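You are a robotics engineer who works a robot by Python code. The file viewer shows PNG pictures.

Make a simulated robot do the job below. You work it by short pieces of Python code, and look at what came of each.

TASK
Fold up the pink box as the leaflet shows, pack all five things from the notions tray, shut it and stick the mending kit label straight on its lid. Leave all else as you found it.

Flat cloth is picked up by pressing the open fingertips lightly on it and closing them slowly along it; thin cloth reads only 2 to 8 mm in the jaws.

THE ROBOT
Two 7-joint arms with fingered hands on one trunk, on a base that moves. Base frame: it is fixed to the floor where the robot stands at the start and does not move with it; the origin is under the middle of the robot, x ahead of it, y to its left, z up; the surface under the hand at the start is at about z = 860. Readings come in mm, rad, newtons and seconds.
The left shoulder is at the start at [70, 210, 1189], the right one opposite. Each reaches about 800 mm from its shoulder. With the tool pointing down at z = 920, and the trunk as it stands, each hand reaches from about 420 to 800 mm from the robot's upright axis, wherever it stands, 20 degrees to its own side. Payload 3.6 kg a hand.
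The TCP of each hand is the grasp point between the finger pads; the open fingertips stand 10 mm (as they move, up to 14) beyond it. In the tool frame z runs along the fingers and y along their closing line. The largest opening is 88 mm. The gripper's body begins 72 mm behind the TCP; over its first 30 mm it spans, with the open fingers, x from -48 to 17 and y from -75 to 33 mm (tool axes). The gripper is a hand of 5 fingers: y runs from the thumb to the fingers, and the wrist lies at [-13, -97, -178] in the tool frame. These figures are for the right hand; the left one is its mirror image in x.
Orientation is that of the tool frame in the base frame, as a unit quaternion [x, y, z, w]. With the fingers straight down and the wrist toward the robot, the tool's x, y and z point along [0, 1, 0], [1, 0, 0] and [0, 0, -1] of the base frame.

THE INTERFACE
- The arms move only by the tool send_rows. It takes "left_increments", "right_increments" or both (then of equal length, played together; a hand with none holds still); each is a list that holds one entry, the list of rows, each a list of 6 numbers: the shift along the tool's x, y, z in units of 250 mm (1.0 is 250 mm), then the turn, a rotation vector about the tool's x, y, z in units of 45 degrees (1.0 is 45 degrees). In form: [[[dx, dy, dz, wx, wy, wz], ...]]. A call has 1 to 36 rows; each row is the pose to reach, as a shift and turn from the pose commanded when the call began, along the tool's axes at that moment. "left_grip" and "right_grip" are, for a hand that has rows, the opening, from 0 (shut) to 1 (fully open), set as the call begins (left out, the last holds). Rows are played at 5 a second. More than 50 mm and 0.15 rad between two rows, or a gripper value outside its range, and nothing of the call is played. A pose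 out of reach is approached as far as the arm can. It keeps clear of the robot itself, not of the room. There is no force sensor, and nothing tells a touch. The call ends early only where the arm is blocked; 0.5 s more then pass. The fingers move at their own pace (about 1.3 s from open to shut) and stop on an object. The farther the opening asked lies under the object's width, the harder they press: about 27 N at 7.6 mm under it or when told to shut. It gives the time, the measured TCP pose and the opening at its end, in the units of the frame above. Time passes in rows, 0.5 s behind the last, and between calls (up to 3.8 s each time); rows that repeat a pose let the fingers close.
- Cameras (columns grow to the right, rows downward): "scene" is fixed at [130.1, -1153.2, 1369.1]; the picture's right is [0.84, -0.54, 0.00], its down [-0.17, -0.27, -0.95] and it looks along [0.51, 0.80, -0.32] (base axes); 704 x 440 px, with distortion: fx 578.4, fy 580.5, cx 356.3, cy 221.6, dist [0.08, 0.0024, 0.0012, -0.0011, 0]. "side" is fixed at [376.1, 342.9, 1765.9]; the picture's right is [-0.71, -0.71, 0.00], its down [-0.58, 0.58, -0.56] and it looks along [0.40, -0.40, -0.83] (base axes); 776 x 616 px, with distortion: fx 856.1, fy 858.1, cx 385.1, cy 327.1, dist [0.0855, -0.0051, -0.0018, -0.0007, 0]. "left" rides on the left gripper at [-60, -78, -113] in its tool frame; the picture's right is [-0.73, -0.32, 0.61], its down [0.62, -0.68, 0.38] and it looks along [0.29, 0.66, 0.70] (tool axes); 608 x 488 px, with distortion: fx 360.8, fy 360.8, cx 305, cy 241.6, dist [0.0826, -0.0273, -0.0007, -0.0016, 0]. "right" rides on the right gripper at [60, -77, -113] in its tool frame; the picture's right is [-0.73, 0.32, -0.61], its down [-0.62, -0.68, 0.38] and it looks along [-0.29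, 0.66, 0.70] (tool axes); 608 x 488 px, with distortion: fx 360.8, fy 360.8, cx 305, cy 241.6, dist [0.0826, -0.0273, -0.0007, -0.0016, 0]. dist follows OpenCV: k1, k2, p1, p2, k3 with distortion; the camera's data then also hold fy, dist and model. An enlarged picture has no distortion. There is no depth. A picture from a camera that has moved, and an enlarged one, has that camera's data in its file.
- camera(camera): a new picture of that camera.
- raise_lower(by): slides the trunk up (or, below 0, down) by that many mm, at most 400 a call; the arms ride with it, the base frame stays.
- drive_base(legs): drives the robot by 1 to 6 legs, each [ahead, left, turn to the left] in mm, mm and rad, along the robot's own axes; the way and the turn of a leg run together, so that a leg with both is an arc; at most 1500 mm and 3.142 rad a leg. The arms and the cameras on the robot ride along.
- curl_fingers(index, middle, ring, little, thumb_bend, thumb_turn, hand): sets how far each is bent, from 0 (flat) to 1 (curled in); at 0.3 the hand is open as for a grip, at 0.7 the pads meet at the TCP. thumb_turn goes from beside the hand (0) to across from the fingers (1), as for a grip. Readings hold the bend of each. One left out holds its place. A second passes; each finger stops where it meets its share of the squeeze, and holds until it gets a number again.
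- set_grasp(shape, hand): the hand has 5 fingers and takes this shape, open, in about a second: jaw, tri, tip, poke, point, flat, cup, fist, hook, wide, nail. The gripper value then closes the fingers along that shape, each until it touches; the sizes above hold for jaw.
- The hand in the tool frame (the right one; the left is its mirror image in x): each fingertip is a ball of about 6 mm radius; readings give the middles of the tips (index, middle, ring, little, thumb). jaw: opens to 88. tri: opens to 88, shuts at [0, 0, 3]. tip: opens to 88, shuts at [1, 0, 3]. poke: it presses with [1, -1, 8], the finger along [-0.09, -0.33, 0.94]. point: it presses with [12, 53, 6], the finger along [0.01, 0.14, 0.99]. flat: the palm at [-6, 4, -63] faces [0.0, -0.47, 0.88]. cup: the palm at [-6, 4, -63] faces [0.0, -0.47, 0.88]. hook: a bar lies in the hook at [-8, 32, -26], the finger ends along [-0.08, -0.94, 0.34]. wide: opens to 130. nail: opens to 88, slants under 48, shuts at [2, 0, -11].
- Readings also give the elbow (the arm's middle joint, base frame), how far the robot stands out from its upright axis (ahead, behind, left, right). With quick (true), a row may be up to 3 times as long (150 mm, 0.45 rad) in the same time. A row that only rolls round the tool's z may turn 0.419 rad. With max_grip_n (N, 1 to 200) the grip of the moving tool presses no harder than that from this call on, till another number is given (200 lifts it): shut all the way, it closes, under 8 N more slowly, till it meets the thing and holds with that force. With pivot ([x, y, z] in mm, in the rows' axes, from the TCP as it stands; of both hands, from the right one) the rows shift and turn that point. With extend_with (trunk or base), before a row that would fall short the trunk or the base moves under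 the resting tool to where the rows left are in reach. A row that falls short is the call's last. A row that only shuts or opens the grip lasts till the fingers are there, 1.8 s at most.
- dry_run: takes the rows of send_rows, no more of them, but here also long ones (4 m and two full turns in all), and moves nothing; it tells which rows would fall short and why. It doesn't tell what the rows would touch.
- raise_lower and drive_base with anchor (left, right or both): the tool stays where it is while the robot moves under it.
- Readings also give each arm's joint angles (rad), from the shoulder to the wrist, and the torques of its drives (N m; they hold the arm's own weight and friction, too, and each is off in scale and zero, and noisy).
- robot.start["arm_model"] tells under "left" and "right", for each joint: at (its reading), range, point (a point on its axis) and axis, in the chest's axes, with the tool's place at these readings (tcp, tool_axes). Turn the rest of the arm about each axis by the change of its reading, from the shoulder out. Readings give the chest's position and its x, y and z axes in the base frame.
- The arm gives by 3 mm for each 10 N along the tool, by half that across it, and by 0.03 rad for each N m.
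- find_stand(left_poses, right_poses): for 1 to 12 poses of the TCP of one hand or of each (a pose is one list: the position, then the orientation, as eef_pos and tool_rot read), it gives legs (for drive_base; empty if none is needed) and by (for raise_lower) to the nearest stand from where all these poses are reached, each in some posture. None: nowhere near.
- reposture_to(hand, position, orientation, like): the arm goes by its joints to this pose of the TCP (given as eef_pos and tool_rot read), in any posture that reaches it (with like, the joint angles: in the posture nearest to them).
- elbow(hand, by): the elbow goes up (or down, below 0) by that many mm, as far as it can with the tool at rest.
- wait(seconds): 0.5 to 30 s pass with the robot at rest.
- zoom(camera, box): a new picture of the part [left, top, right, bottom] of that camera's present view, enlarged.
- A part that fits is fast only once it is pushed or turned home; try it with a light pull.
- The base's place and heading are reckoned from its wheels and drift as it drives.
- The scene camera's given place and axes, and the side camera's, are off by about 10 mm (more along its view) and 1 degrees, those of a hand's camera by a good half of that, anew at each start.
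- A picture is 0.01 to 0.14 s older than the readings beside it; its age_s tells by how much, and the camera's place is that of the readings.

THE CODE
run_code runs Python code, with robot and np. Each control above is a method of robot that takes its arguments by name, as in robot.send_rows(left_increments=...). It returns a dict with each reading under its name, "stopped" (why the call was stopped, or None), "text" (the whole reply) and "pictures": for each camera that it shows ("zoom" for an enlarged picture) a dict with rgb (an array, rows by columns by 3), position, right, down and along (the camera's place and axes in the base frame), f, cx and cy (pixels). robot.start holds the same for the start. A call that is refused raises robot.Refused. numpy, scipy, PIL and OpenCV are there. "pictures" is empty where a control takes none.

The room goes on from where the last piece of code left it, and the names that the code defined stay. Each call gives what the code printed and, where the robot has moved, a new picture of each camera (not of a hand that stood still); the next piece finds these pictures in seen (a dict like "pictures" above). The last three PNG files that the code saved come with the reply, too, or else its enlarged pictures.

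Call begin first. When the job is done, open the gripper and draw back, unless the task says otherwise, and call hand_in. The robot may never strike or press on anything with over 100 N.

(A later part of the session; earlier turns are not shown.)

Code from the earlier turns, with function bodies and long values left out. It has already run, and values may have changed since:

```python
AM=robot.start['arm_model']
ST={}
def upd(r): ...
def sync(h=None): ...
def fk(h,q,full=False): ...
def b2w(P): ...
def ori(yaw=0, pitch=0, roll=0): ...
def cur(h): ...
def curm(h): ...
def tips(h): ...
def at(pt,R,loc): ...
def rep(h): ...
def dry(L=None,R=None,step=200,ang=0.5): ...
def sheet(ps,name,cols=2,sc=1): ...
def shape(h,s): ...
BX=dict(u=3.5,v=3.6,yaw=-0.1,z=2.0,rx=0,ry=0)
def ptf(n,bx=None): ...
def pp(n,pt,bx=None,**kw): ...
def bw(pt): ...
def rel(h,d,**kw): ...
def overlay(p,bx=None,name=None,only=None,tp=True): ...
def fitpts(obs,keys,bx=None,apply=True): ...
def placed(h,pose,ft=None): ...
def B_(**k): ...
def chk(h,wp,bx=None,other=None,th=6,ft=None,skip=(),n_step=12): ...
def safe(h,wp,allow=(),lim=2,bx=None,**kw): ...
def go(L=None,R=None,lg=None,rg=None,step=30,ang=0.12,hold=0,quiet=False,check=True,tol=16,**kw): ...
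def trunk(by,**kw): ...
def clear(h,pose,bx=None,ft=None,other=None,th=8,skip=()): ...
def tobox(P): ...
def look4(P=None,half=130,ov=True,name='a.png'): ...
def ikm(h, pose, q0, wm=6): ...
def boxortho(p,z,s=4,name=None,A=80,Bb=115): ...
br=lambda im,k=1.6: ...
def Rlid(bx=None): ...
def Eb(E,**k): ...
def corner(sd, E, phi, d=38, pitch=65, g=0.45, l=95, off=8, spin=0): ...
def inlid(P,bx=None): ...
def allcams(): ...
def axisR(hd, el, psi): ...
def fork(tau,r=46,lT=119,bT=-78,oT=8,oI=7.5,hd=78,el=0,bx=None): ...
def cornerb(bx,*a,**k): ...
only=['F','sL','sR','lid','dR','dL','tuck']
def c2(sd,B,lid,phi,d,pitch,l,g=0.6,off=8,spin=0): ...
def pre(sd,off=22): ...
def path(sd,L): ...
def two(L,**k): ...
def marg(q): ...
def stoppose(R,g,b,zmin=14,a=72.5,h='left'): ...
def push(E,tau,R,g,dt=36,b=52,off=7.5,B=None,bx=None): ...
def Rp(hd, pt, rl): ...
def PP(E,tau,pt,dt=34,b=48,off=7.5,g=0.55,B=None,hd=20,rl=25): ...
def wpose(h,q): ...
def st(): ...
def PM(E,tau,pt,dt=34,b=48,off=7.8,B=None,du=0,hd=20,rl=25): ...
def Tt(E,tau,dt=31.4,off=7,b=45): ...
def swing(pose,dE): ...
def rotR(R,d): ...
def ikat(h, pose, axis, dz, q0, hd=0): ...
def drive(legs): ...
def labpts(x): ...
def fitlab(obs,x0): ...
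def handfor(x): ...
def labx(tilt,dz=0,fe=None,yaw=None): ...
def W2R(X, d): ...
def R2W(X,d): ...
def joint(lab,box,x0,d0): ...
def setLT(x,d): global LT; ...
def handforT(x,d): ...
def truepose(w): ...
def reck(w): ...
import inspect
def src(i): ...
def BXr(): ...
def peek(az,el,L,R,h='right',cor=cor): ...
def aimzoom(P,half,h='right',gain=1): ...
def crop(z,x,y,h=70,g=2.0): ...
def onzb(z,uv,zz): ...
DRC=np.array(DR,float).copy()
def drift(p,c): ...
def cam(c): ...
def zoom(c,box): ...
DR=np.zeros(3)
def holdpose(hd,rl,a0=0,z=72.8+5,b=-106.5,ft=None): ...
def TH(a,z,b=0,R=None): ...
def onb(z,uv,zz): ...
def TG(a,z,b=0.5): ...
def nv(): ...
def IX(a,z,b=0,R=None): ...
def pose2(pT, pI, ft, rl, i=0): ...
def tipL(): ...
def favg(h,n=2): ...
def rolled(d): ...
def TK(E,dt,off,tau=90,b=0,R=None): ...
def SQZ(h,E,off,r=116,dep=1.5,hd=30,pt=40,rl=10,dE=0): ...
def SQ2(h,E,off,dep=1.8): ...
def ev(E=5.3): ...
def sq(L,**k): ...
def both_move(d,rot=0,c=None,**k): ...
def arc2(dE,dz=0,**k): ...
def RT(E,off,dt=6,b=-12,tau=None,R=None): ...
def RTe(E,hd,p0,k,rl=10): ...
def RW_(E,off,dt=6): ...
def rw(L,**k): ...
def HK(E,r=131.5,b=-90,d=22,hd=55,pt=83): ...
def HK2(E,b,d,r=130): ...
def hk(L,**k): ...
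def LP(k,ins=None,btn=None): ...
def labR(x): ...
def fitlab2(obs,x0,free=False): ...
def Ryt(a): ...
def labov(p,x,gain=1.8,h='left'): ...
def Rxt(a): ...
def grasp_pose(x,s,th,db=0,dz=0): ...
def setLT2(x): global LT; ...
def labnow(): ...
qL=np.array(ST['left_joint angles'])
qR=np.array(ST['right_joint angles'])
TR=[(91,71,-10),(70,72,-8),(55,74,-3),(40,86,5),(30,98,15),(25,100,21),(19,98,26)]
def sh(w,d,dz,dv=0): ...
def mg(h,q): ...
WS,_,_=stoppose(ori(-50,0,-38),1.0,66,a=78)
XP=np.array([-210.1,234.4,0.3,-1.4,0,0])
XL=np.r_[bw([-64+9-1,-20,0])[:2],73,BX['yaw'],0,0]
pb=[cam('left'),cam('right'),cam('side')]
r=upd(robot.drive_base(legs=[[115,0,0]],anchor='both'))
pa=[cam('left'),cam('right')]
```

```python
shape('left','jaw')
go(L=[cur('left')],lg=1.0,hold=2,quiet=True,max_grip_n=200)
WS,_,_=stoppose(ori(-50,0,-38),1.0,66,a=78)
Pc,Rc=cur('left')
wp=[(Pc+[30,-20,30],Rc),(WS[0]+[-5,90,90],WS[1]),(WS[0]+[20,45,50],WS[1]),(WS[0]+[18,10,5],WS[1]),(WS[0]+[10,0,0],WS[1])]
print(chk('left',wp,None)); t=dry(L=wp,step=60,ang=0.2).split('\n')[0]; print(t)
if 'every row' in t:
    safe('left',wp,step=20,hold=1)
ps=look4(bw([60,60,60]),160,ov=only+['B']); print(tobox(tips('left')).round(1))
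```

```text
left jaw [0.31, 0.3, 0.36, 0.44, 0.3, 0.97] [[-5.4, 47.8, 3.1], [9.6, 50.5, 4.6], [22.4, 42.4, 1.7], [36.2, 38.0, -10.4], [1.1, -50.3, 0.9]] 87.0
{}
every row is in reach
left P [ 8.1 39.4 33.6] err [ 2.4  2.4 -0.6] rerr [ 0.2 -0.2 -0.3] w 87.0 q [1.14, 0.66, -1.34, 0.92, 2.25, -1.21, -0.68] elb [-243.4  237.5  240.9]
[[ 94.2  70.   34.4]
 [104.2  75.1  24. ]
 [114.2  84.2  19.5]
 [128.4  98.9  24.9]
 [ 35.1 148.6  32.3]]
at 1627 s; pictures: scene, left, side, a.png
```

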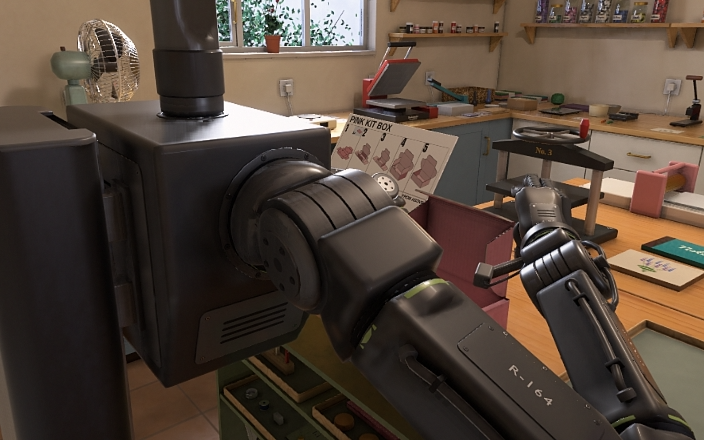

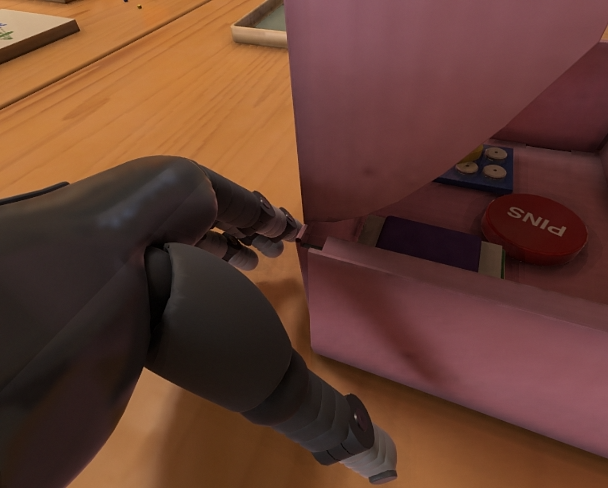

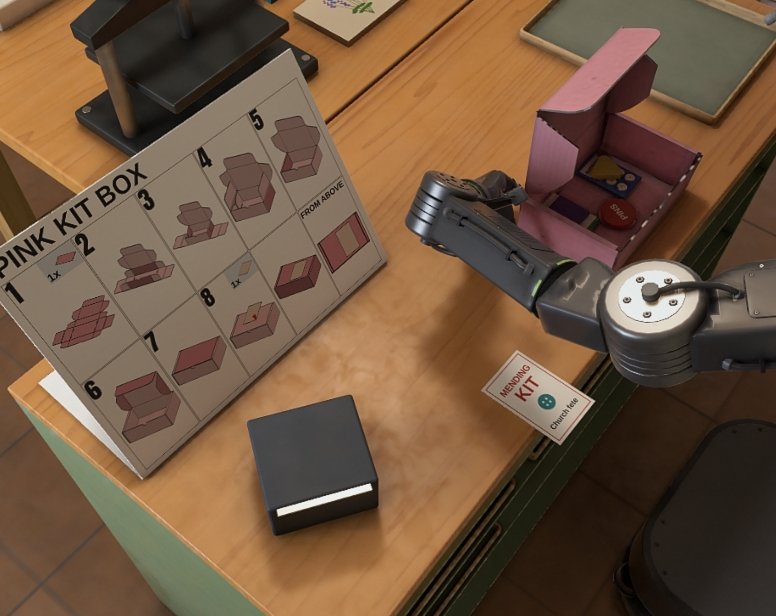

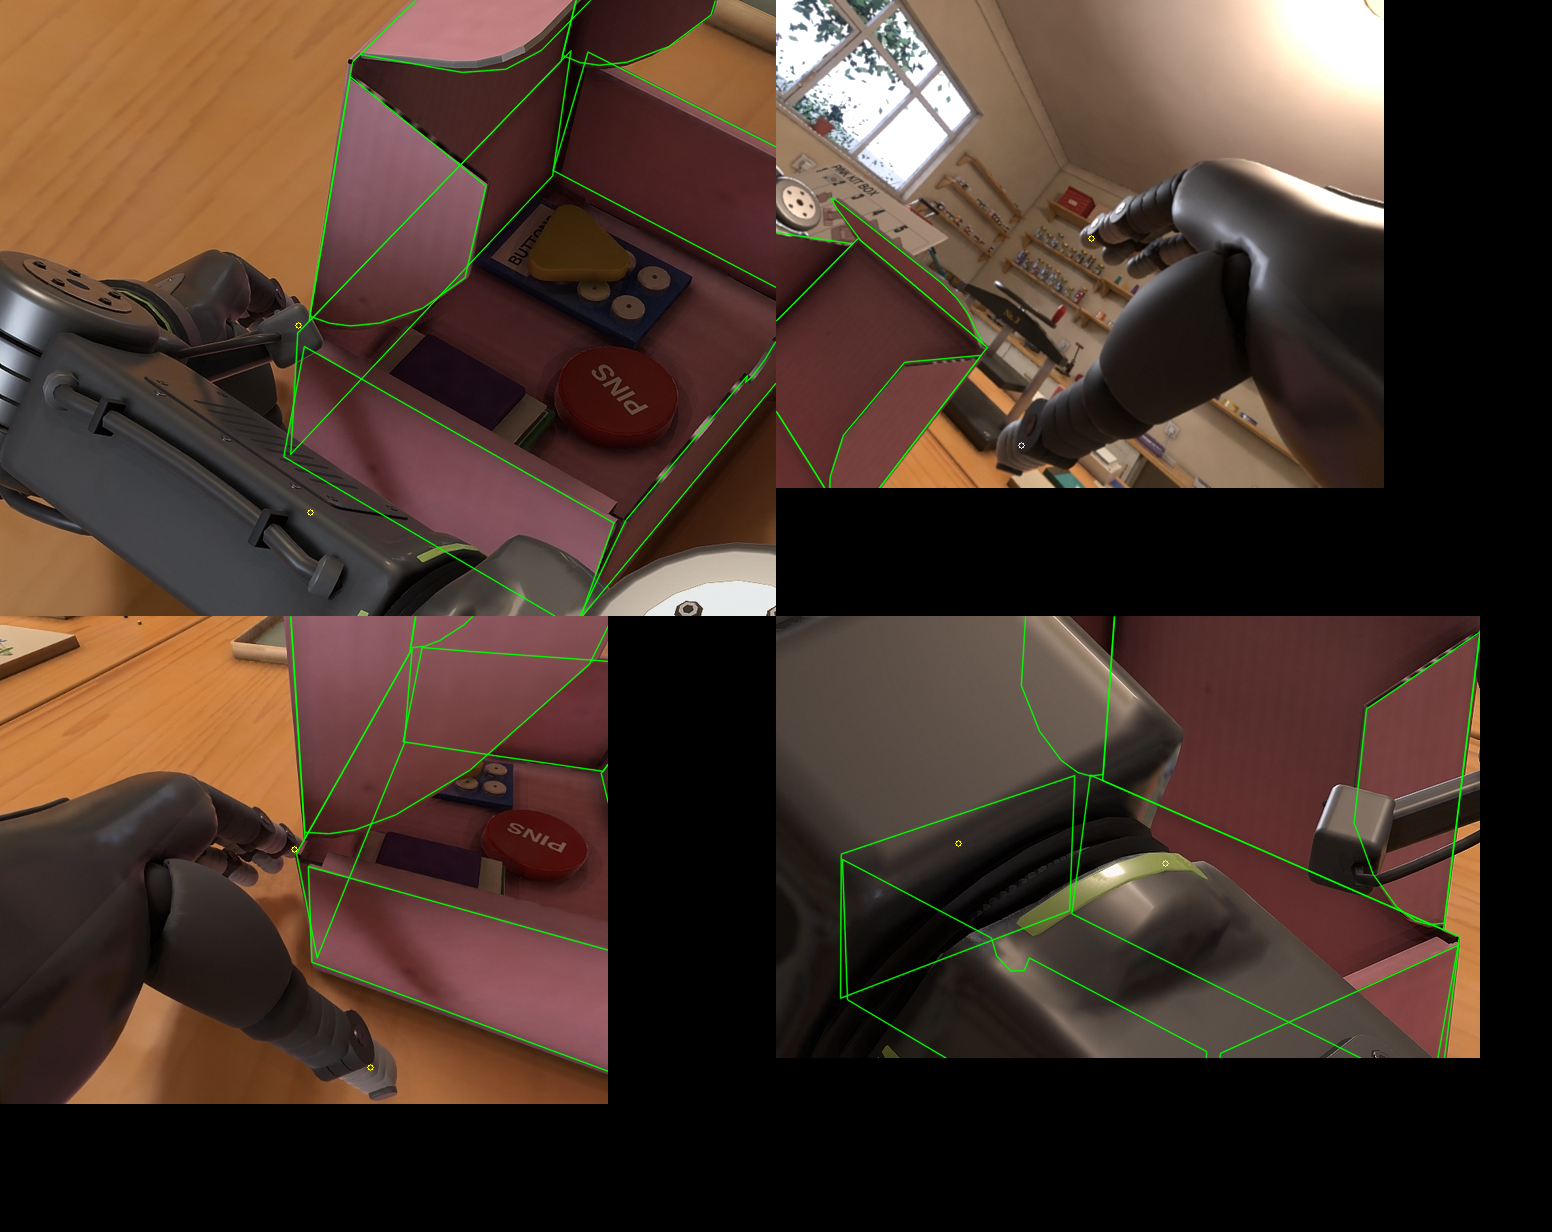

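```python
rel('left',bw([83.5,66,0])+[0,0,35]-tips('left')[0],step=4,hold=1,quiet=True); print(tobox(tips('left')[0]))
w0,_=PP(91,71,-10,off=22)
Pc,Rc=cur('right')
TR=[(91,71,-10),(70,72,-8),(55,74,-3),(40,86,5),(30,98,15),(25,100,21),(19,98,26)]
wp=[(Pc+[10,0,30],Rc),(np.array([-40,-200,300.]),Rp(30,20,15)),(np.array([-10,-120,290.]),Rp(22,-8,25)),(w0[0]+[0,0,30],w0[1]),w0]
print(chk('right',wp,None,other=placed('left',curm('left')))); print(dry(R=wp+[PP(*x,B=87)[0] for x in TR],step=100,ang=0.3).split('\n')[0])
```

```text
[81.9 64.3 34.3]
{}
every row is in reach
at 1628 s; pictures: scene, left, side
```

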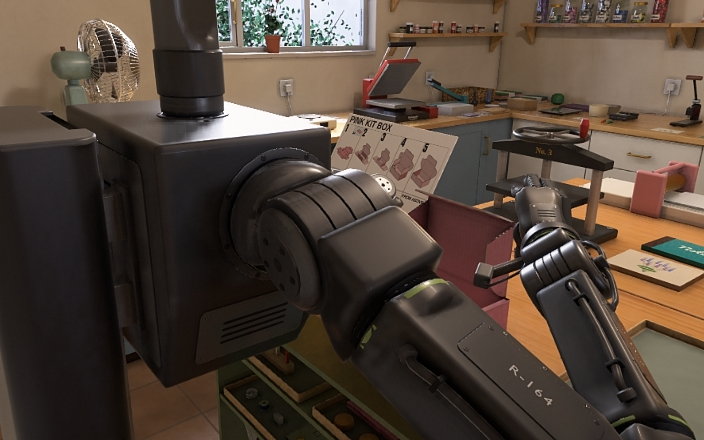

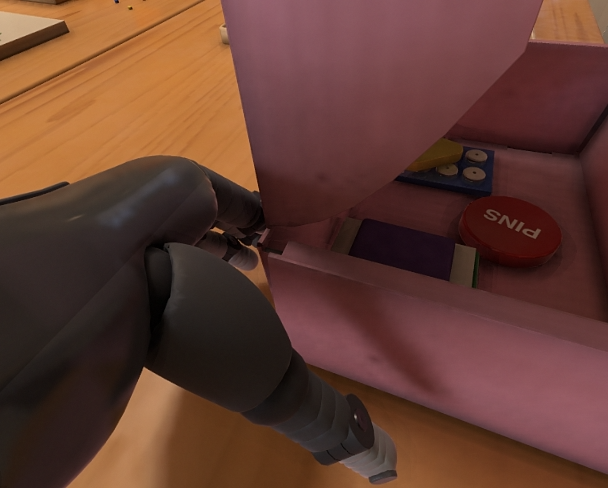

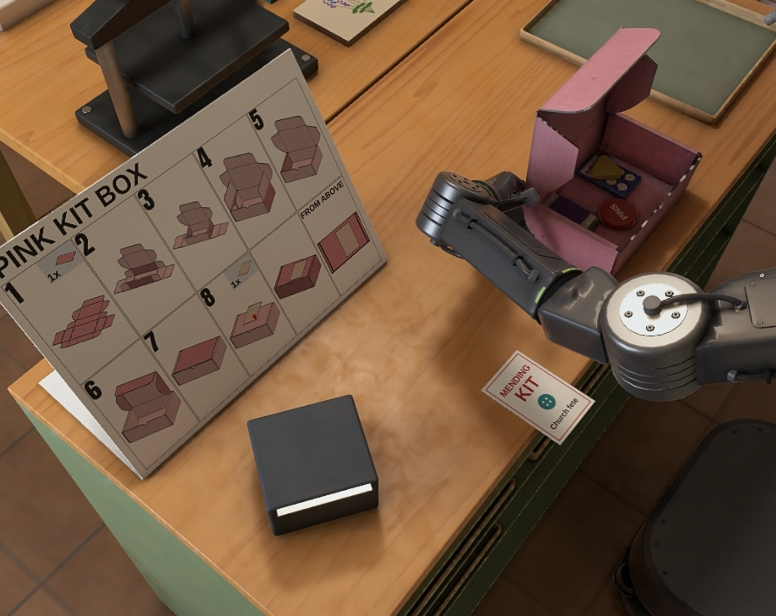

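```python
safe('right',wp,rg=0.55,step=30,hold=1,max_grip_n=200)
ps=look4(bw([30,20,140]),190,ov=only)
def st():
    R,t=ptf('tuck',BX); print('E',round(180-BX['B']-BX['lid'],1),'thumb on tuck',((tips('right')[4]-t)@R-[275,0,0]).round(1),'fingers',inlid(tips('right')[:3]).round(1).tolist(),'stop',tobox(tips('left')[0]).round(1))
st()
```

```text
right P [ 22.  -12.  235.9] err [-0.3  1.5 -0.2] rerr [-0.1  0.1  0.1] w 48.3 q [1.62, 0.1, -1.43, 1.17, 1.5, -1.12, 0.91] elb [-185.1 -352.2  364.1]
E 91.3 thumb on tuck [ 34.3  49.9 -20.6] fingers [[158.3, 74.9, 28.1], [152.5, 61.8, 33.8], [149.3, 49.2, 36.8]] stop [81.9 64.5 34.2]
at 1633 s; pictures: scene, right, side, a.png
```

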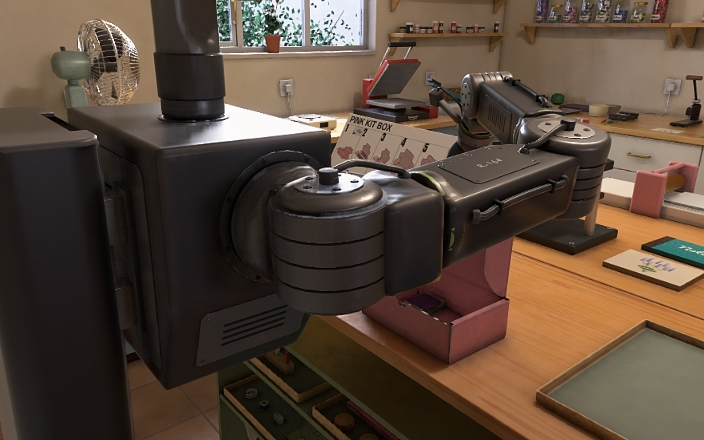

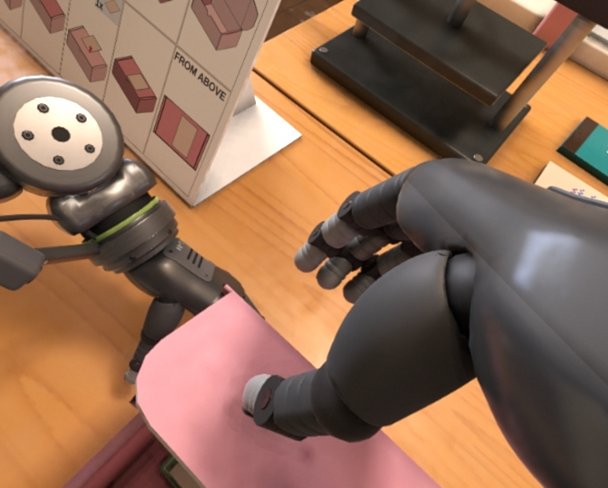

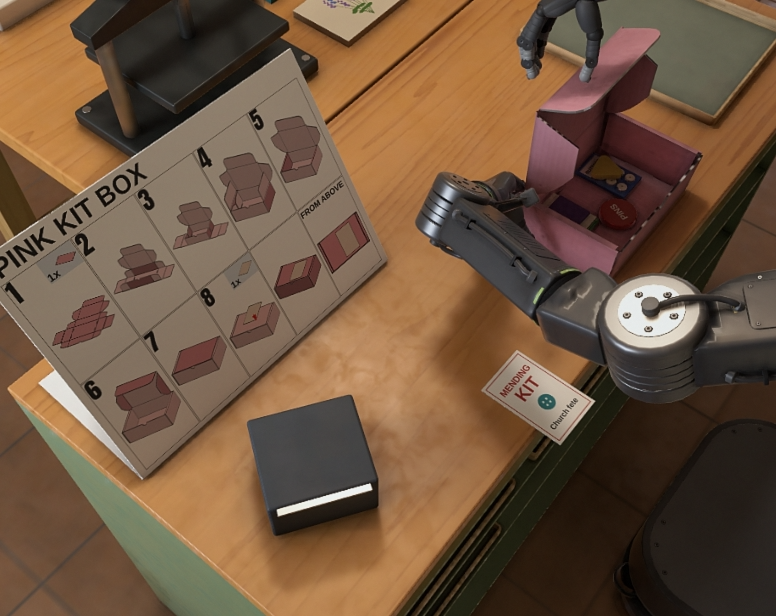

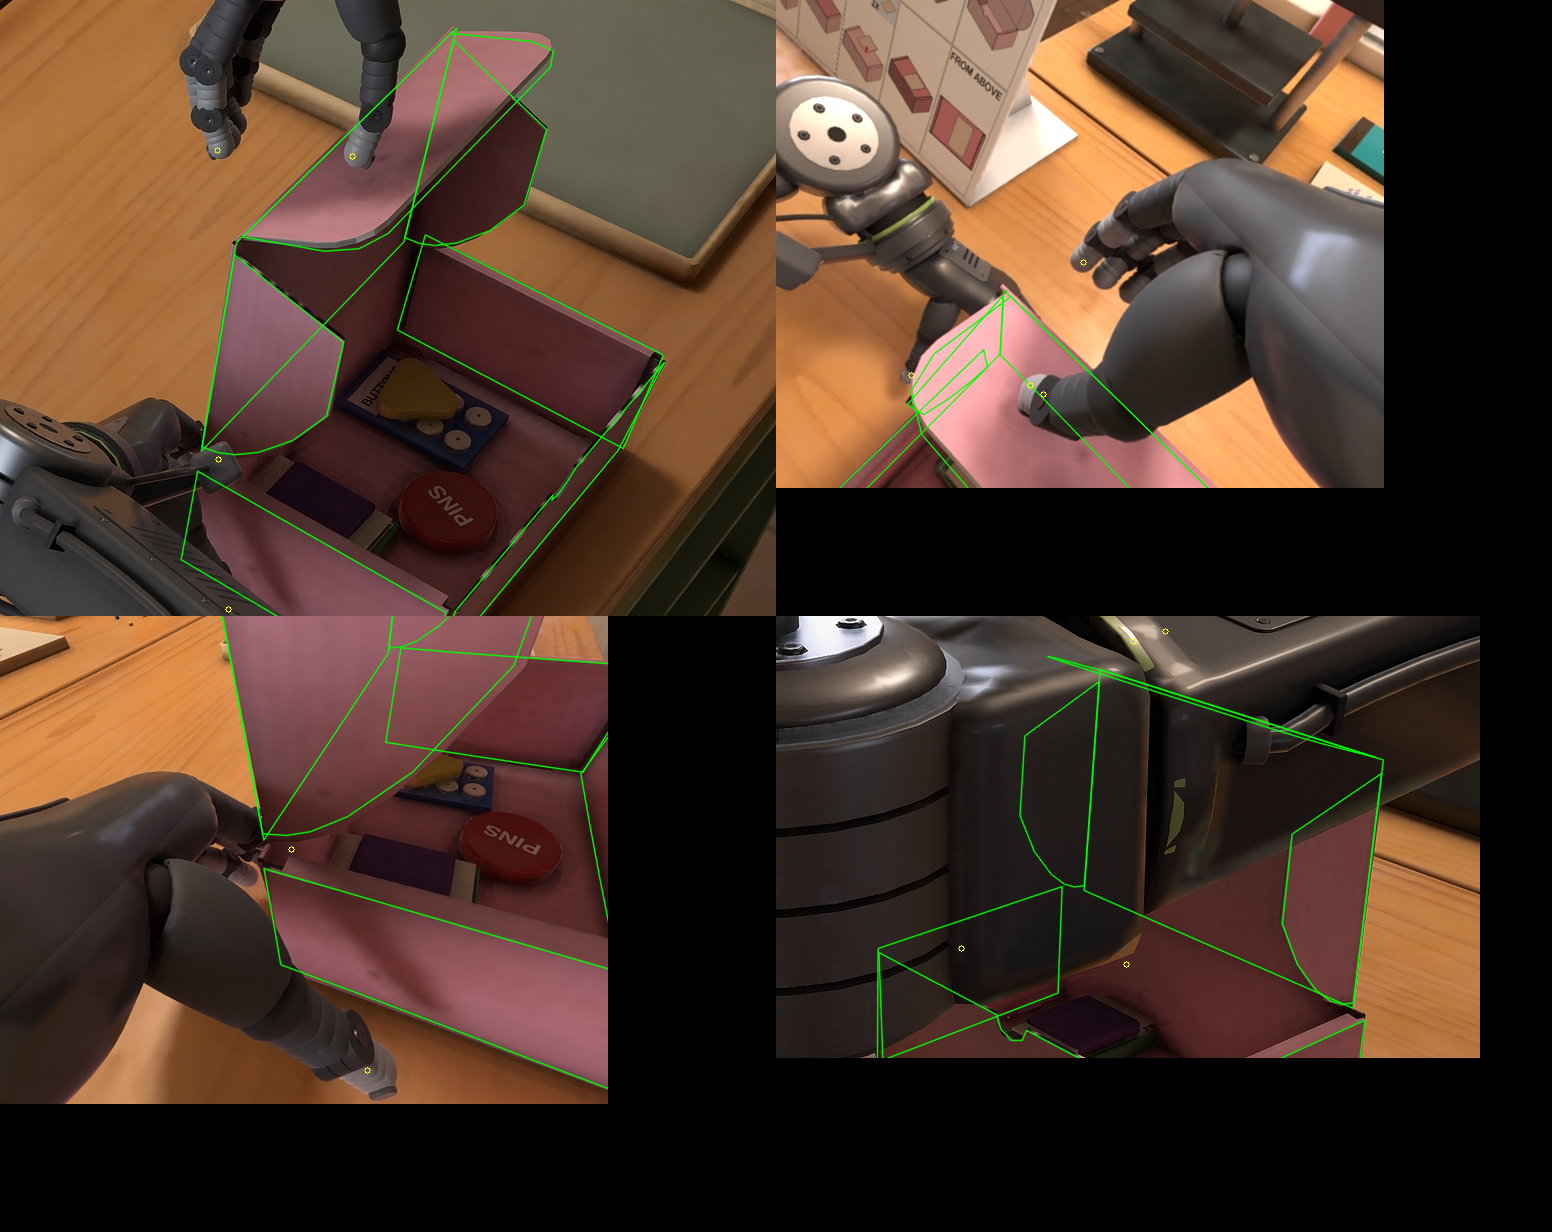

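```python
def PM(E,tau,pt,dt=34,b=48,off=7.8,B=None,du=0,hd=20,rl=25):
    bb=B_(u=BX['u']+du)
    if B is not None: bb['B']=B
    bb.update(lid=180-bb['B']-E,tuck=tau)
    return at(pp('tuck',[275+dt,b,-off],bb),Rp(hd,pt,rl),np.array(ST['right_fingertips'][4],float)),bb
FR=np.array(ST['right_fingertips'],float); print(FR.tolist())
q=np.array(ST['right_joint angles'])
for E,t,pt,dt,B in ((91,71,-10,40,84),(85,76,-14,42,85),(78,78,-16,44,86),(68,78,-16,42,88),(58,78,-13,38,89),(48,80,-6,36,89),(41,88,5,34,88),(33,100,17,34,87),(31,103,19,32,86)):
    w,bb=PM(E,t,pt,dt=dt,B=B); q,e=ikm('right',w,q)
    tip=tobox(pp('tuck',[338,0,-1.5],bb)); 
    print(E,t,pt,np.round(w[0]),round(e,1),mg('right',q),inlid(w[0]+FR[:3]@w[1].T,bb).round(1).tolist(),'tucktip',tip.round(1)[[0,2]],clear('right',w,bb,ft=FR,th=0,other=placed('left',curm('left'))))
print('wall top inner',tobox(pp('F',[-139,30,1.5])))
```

```text
[[5.2, 29.5, 3.4], [-10.1, 31.3, 2.6], [-23.2, 30.4, 0.3], [-37.0, 31.9, -10.2], [-0.1, -30.1, 3.0]]
91 71 -10 [ 11. -14. 226.] 0.0 0.44 [[148.1, 72.9, 18.6], [142.2, 59.8, 24.2], [139.0, 47.2, 27.3]] tucktip [ 19.3 230.2] ['thumb-tuck -0']
85 76 -14 [-10. -13. 217.] 0.0 0.43 [[135.8, 72.6, 12.8], [129.3, 59.4, 17.4], [125.9, 46.7, 19.9]] tucktip [  0.7 218.1] ['thumb-tuck -0']
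78 78 -16 [-31. -13. 207.] 0.0 0.43 [[126.8, 72.4, 6.9], [119.8, 59.1, 10.5], [116.3, 46.5, 12.5]] tucktip [-17.9 205.8] ['idx-lid -1', 'thumb-tuck -0']
68 78 -16 [-55. -13. 192.] 0.0 0.46 [[118.4, 72.4, 3.7], [110.9, 59.1, 6.0], [107.0, 46.5, 7.3]] tucktip [-42.1 187.9] ['idx-lid -4', 'mid-lid -1', 'ring-lid -0', 'thumb-tuck -0']
58 78 -13 [-72. -12. 177.] 0.0 0.49 [[112.8, 72.7, 3.3], [104.9, 59.5, 4.6], [100.7, 46.9, 5.3]] tucktip [-61.7 166.4] ['idx-lid -4', 'mid-lid -3', 'ring-lid -2', 'thumb-tuck -0']
48 80 -6 [-87. -12. 160.] 0.0 0.51 [[109.7, 73.0, 3.0], [101.4, 60.1, 3.5], [96.7, 47.6, 3.6]] tucktip [-74.9 140.2] ['idx-lid -4', 'mid-lid -4', 'ring-lid -4', 'thumb-tuck -0']
41 88 5 [-92. -12. 146.] 0.0 0.47 [[108.2, 72.9, 6.8], [99.3, 60.4, 7.2], [94.1, 48.1, 7.0]] tucktip [-75.  115.4] ['idx-lid -1', 'mid-lid -0', 'ring-lid -0', 'thumb-tuck -0']
33 100 17 [-95. -13. 129.] 0.0 0.4 [[104.5, 72.0, 9.1], [95.0, 59.8, 9.2], [89.3, 47.8, 8.7]] tucktip [-66.9  87.9] ['thumb-tuck -0']
31 103 19 [-94. -13. 126.] 0.0 0.39 [[103.1, 71.7, 11.2], [93.6, 59.6, 11.2], [87.8, 47.6, 10.5]] tucktip [-63.1  81.8] ['thumb-tuck -0']
wall top inner [-72.7  30.   71.1]
at 1633 s; pictures: none, as the robot has not moved
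```

```python
wp=[]
for E,t,pt,dt,B in ((91,68,-10,40,84),(91,71,-10,40,84),(85,76,-14,42,85),(78,77,-16,44,86),(68,76,-14,41,87),(58,76,-10,37,88),(49,78,-3,35,88)):
    w,bb=PM(E,t,pt,dt=dt,B=B); wp.append(w); print(E,inlid(w[0]+FR[:3]@w[1].T,bb).round(1)[:,2].tolist())
go(R=wp,step=6,hold=1)
BX.update(B=88,lid=180-88-48,tuck=76)
ps=look4(bw([-10,0,100]),170,ov=only); sheet(ps,'b.png'); st()
```

```text
91 [19.7, 25.4, 28.4]
91 [18.6, 24.2, 27.3]
85 [12.8, 17.4, 19.9]
78 [7.2, 10.8, 12.8]
68 [6.4, 9.0, 10.3]
58 [6.9, 8.4, 9.2]
49 [7.4, 8.2, 8.5]
right P [-84.  -11.8 166.2] err [-0.1  0.2  1.2] rerr [-0.1  0.2 -0.1] w 48.5 q [1.52, 0.29, -1.57, 1.81, 1.04, -1.01, 1.47] elb [-194.2 -411.6  326. ]
E 48 thumb on tuck [ 33.1  48.5 -10.1] fingers [[114.4, 73.2, 10.0], [107.4, 61.3, 9.4], [101.1, 47.9, 10.9]] stop [82.  64.5 34.3]
at 1639 s; pictures: scene, right, side, a.png, b.png
```

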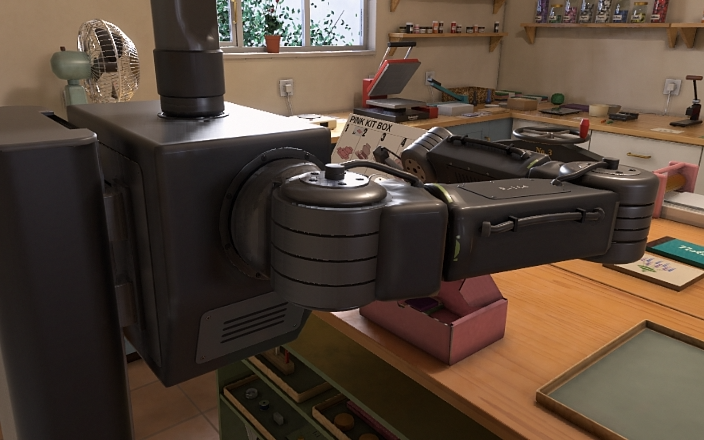

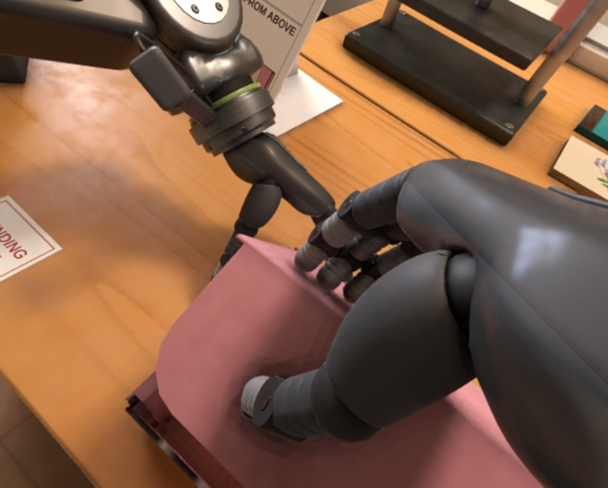

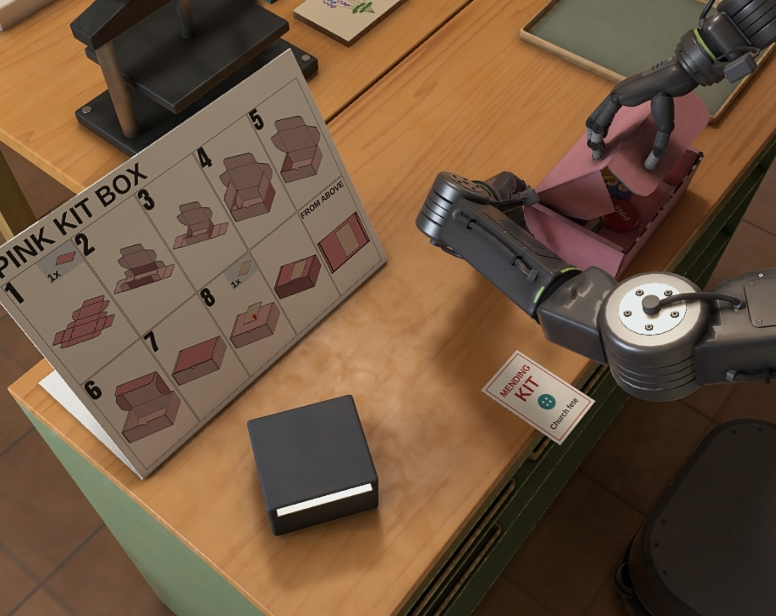

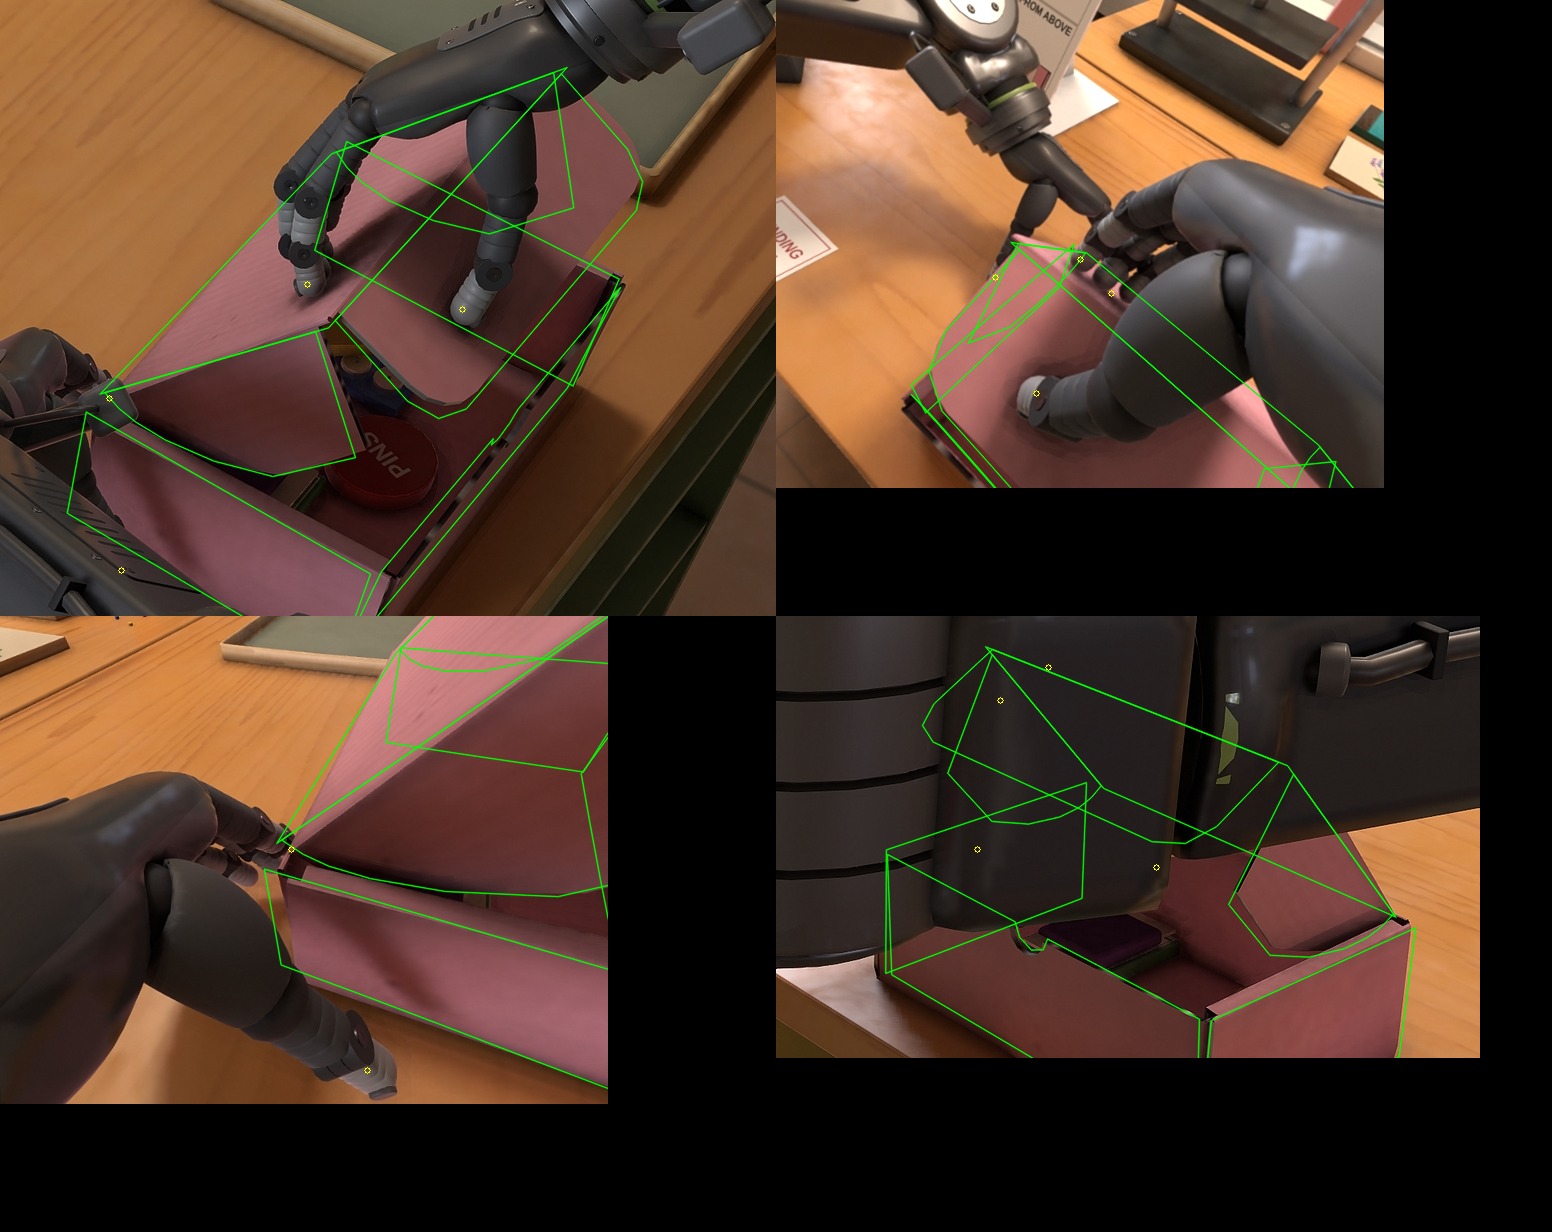

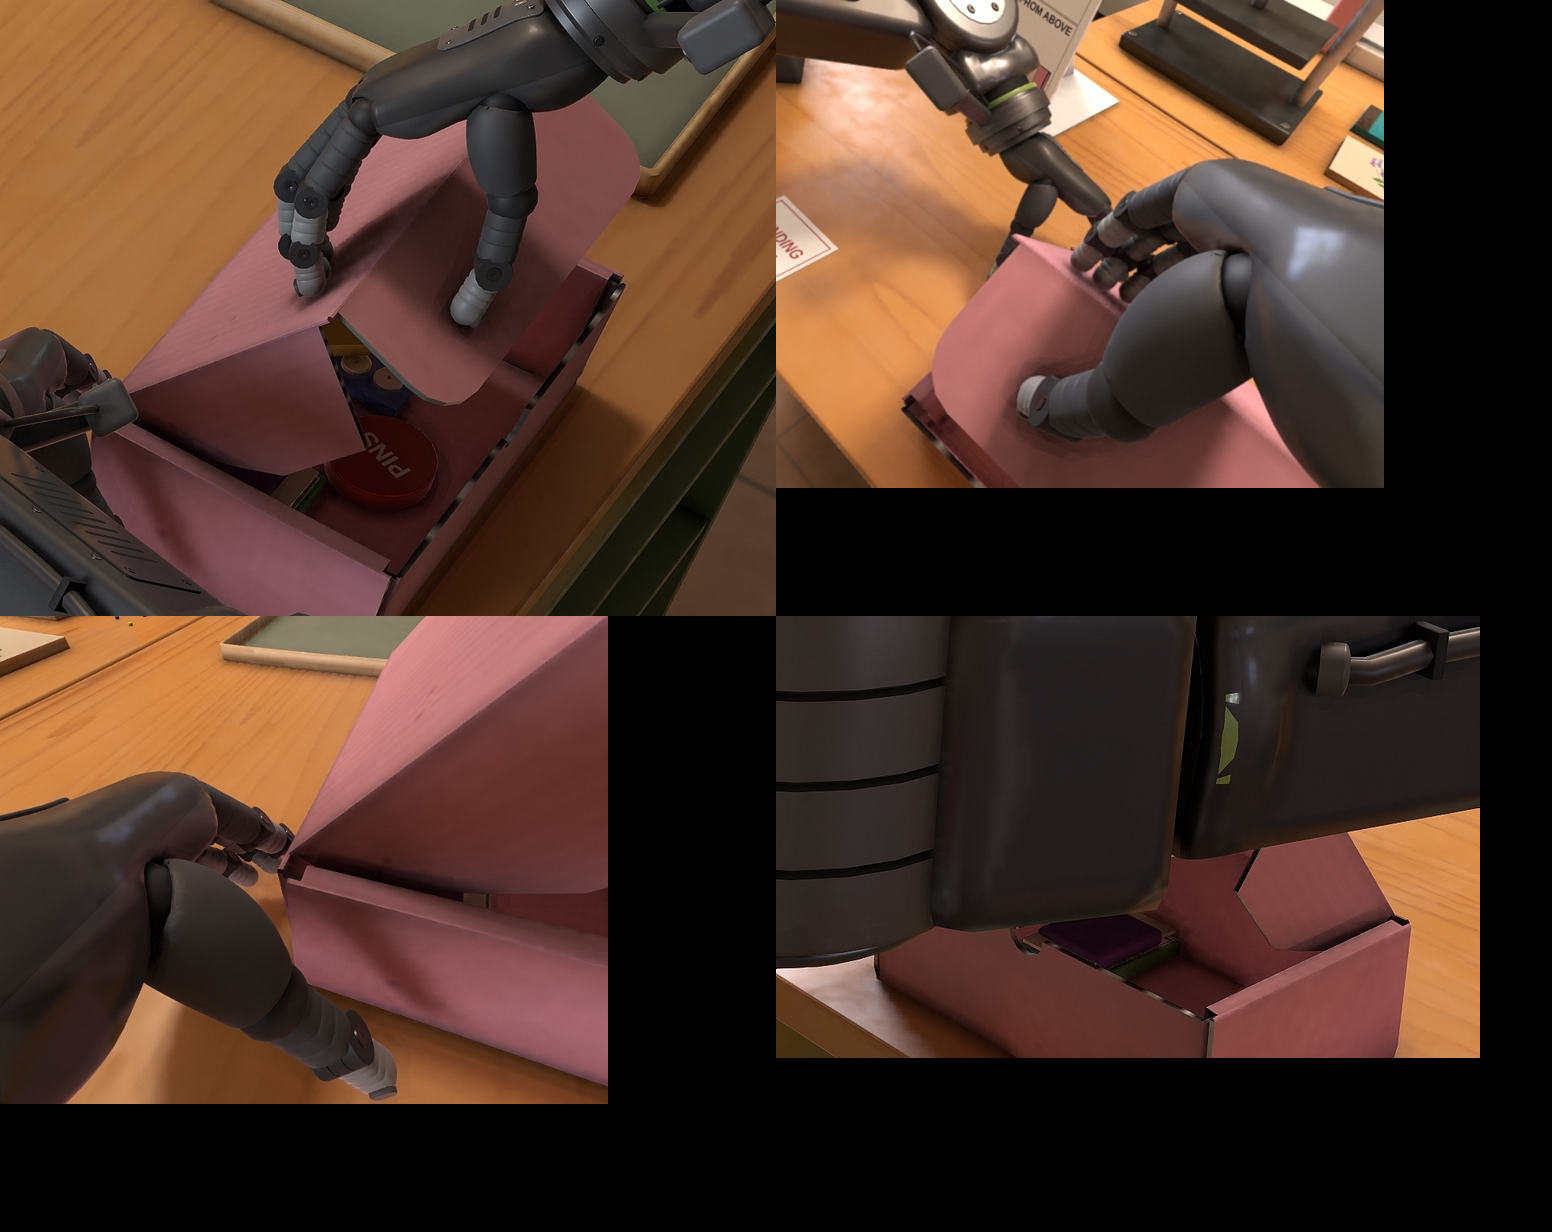

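```python
sd_,rt_,lf_,sc_=ps
obs=[(sd_,'dL',(247,157),(365,449)),(sd_,'dL',(200,157),(281,475)),(sd_,'lid',(275,97),(330,319)),(sd_,'tuck',(338,72),(476,396)),(sd_,'tuck',(318,92),(418,398)),
(sd_,'F',(-139,105),(391,579)),(sd_,'F',(-139,-105),(622,284)),
(lf_,'sL',(71,177.5),(287,878-616)),(lf_,'sL',(71,108),(296,966-616)),(lf_,'dL',(200,157),(578,893-616)),
(sc_,'sR',(71,-177.5),(1410-776,925-616)),(sc_,'sR',(-71,-177.5),(1213-776,1021-616)),(sc_,'sL',(-71,108),(876-776,975-616)),(sc_,'dR',(247,-157),(1237-776,893-616)),(sc_,'dR',(200,-157),(1272-776,945-616)),
(rt_,'lid',(275,97),(1015-776,236)),(rt_,'F',(-139,105),(905-776,403))]
fitpts(obs,['u','v','yaw','B','F','lid','tuck','dL','dR'])
st(); sheet([overlay(p,only=only) for p in ps],'a.png')
print('tuck tip',tobox(pp('tuck',[338,0,-1.5])),'wall top',tobox(pp('F',[-139,30,1.5])))
```

```text
{'u': -66.2, 'v': -69.7, 'yaw': 0.5, 'B': 85.2, 'F': 88.6, 'lid': 44.4, 'tuck': 74.5, 'dL': 92.8, 'dR': 95.2} res mm [0.9, 0.4, 0.4, 0.8, 3.8, 2.6, 0.6, 1.4, 3.5, 0.5, 1.0, 1.2, 1.9, 1.0, 1.1, 1.1, 0.5]
E 50.4 thumb on tuck [36.7 49.8 -5.3] fingers [[112.8, 73.1, 7.8], [106.0, 61.1, 7.2], [100.0, 47.6, 8.8]] stop [88.4 62.3 34.3]
tuck tip [-69.9   0.  151.4] wall top [-70.1  30.   71.2]
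at 1639 s; pictures: a.png
```

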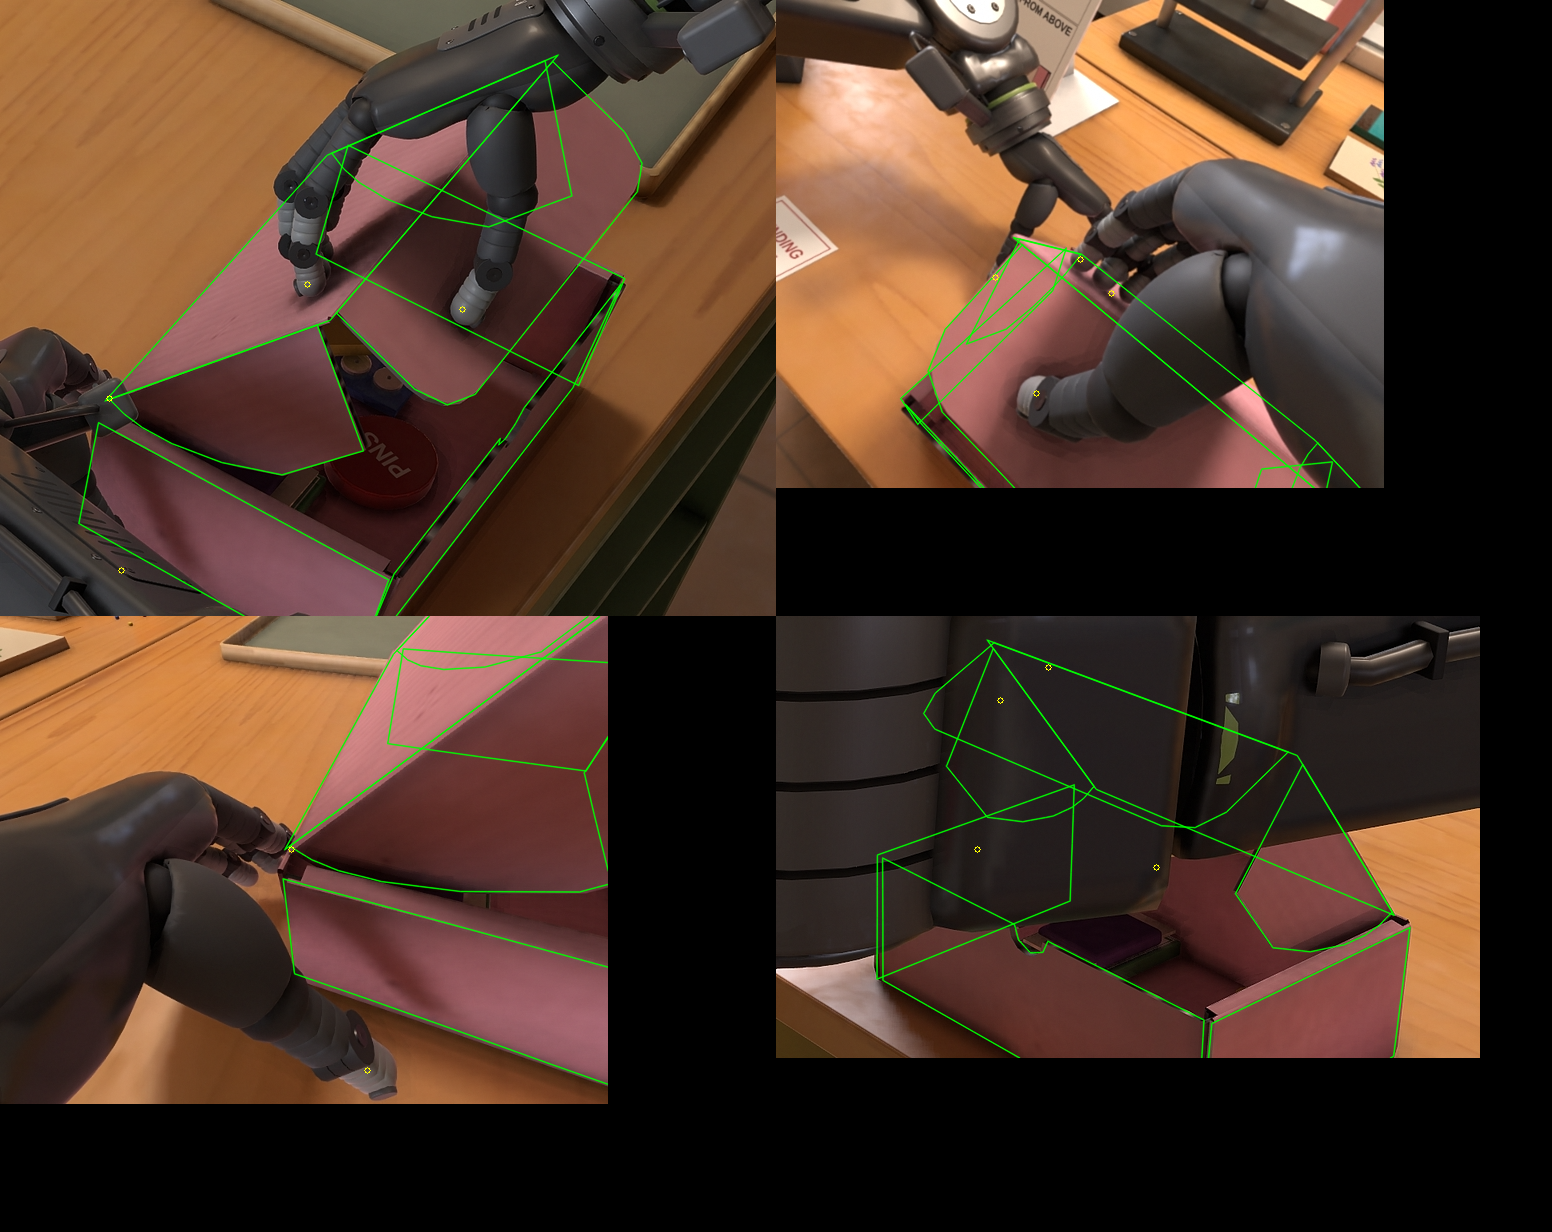

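```python
rel('left',[-6.5,0,0],step=3,hold=1,quiet=True); print(tobox(tips('left')[0]))
wp=[]
for E,t,pt,dt,B,du in ((45,84,1,36,85,0),(40,92,7,35,84.5,0.5),(33,104,17,34,84,1)):
    w,bb=PM(E,t,pt,dt=dt,B=B,du=du,hd=18.5); wp.append(w); print(E,inlid(w[0]+FR[:3]@w[1].T,bb).round(1)[:,2].tolist())
go(R=wp,step=5,hold=1)
BX.update(B=84,lid=180-84-33,tuck=102,u=BX['u']+1)
ps=look4(bw([-20,0,90]),160,ov=only); sheet(ps,'b.png'); st()
```

```text
[82.5 61.3 34.8]
45 [6.2, 6.5, 6.4]
40 [6.9, 7.1, 6.7]
33 [9.9, 9.9, 9.2]
right P [-93.6 -15.4 127.6] err [-0.3 -1.1  0.9] rerr [ 0.1  0.3 -0.3] w 49.1 q [1.32, 0.37, -1.64, 2.01, 0.36, -0.98, 1.72] elb [-207.8 -434.1  267. ]
E 33 thumb on tuck [33.4 47.1 -7.3] fingers [[100.8, 69.3, 10.5], [93.2, 57.8, 9.0], [86.2, 44.7, 9.5]] stop [82.2 61.3 35.5]
at 1643 s; pictures: scene, right, left, side, a.png, b.png
```

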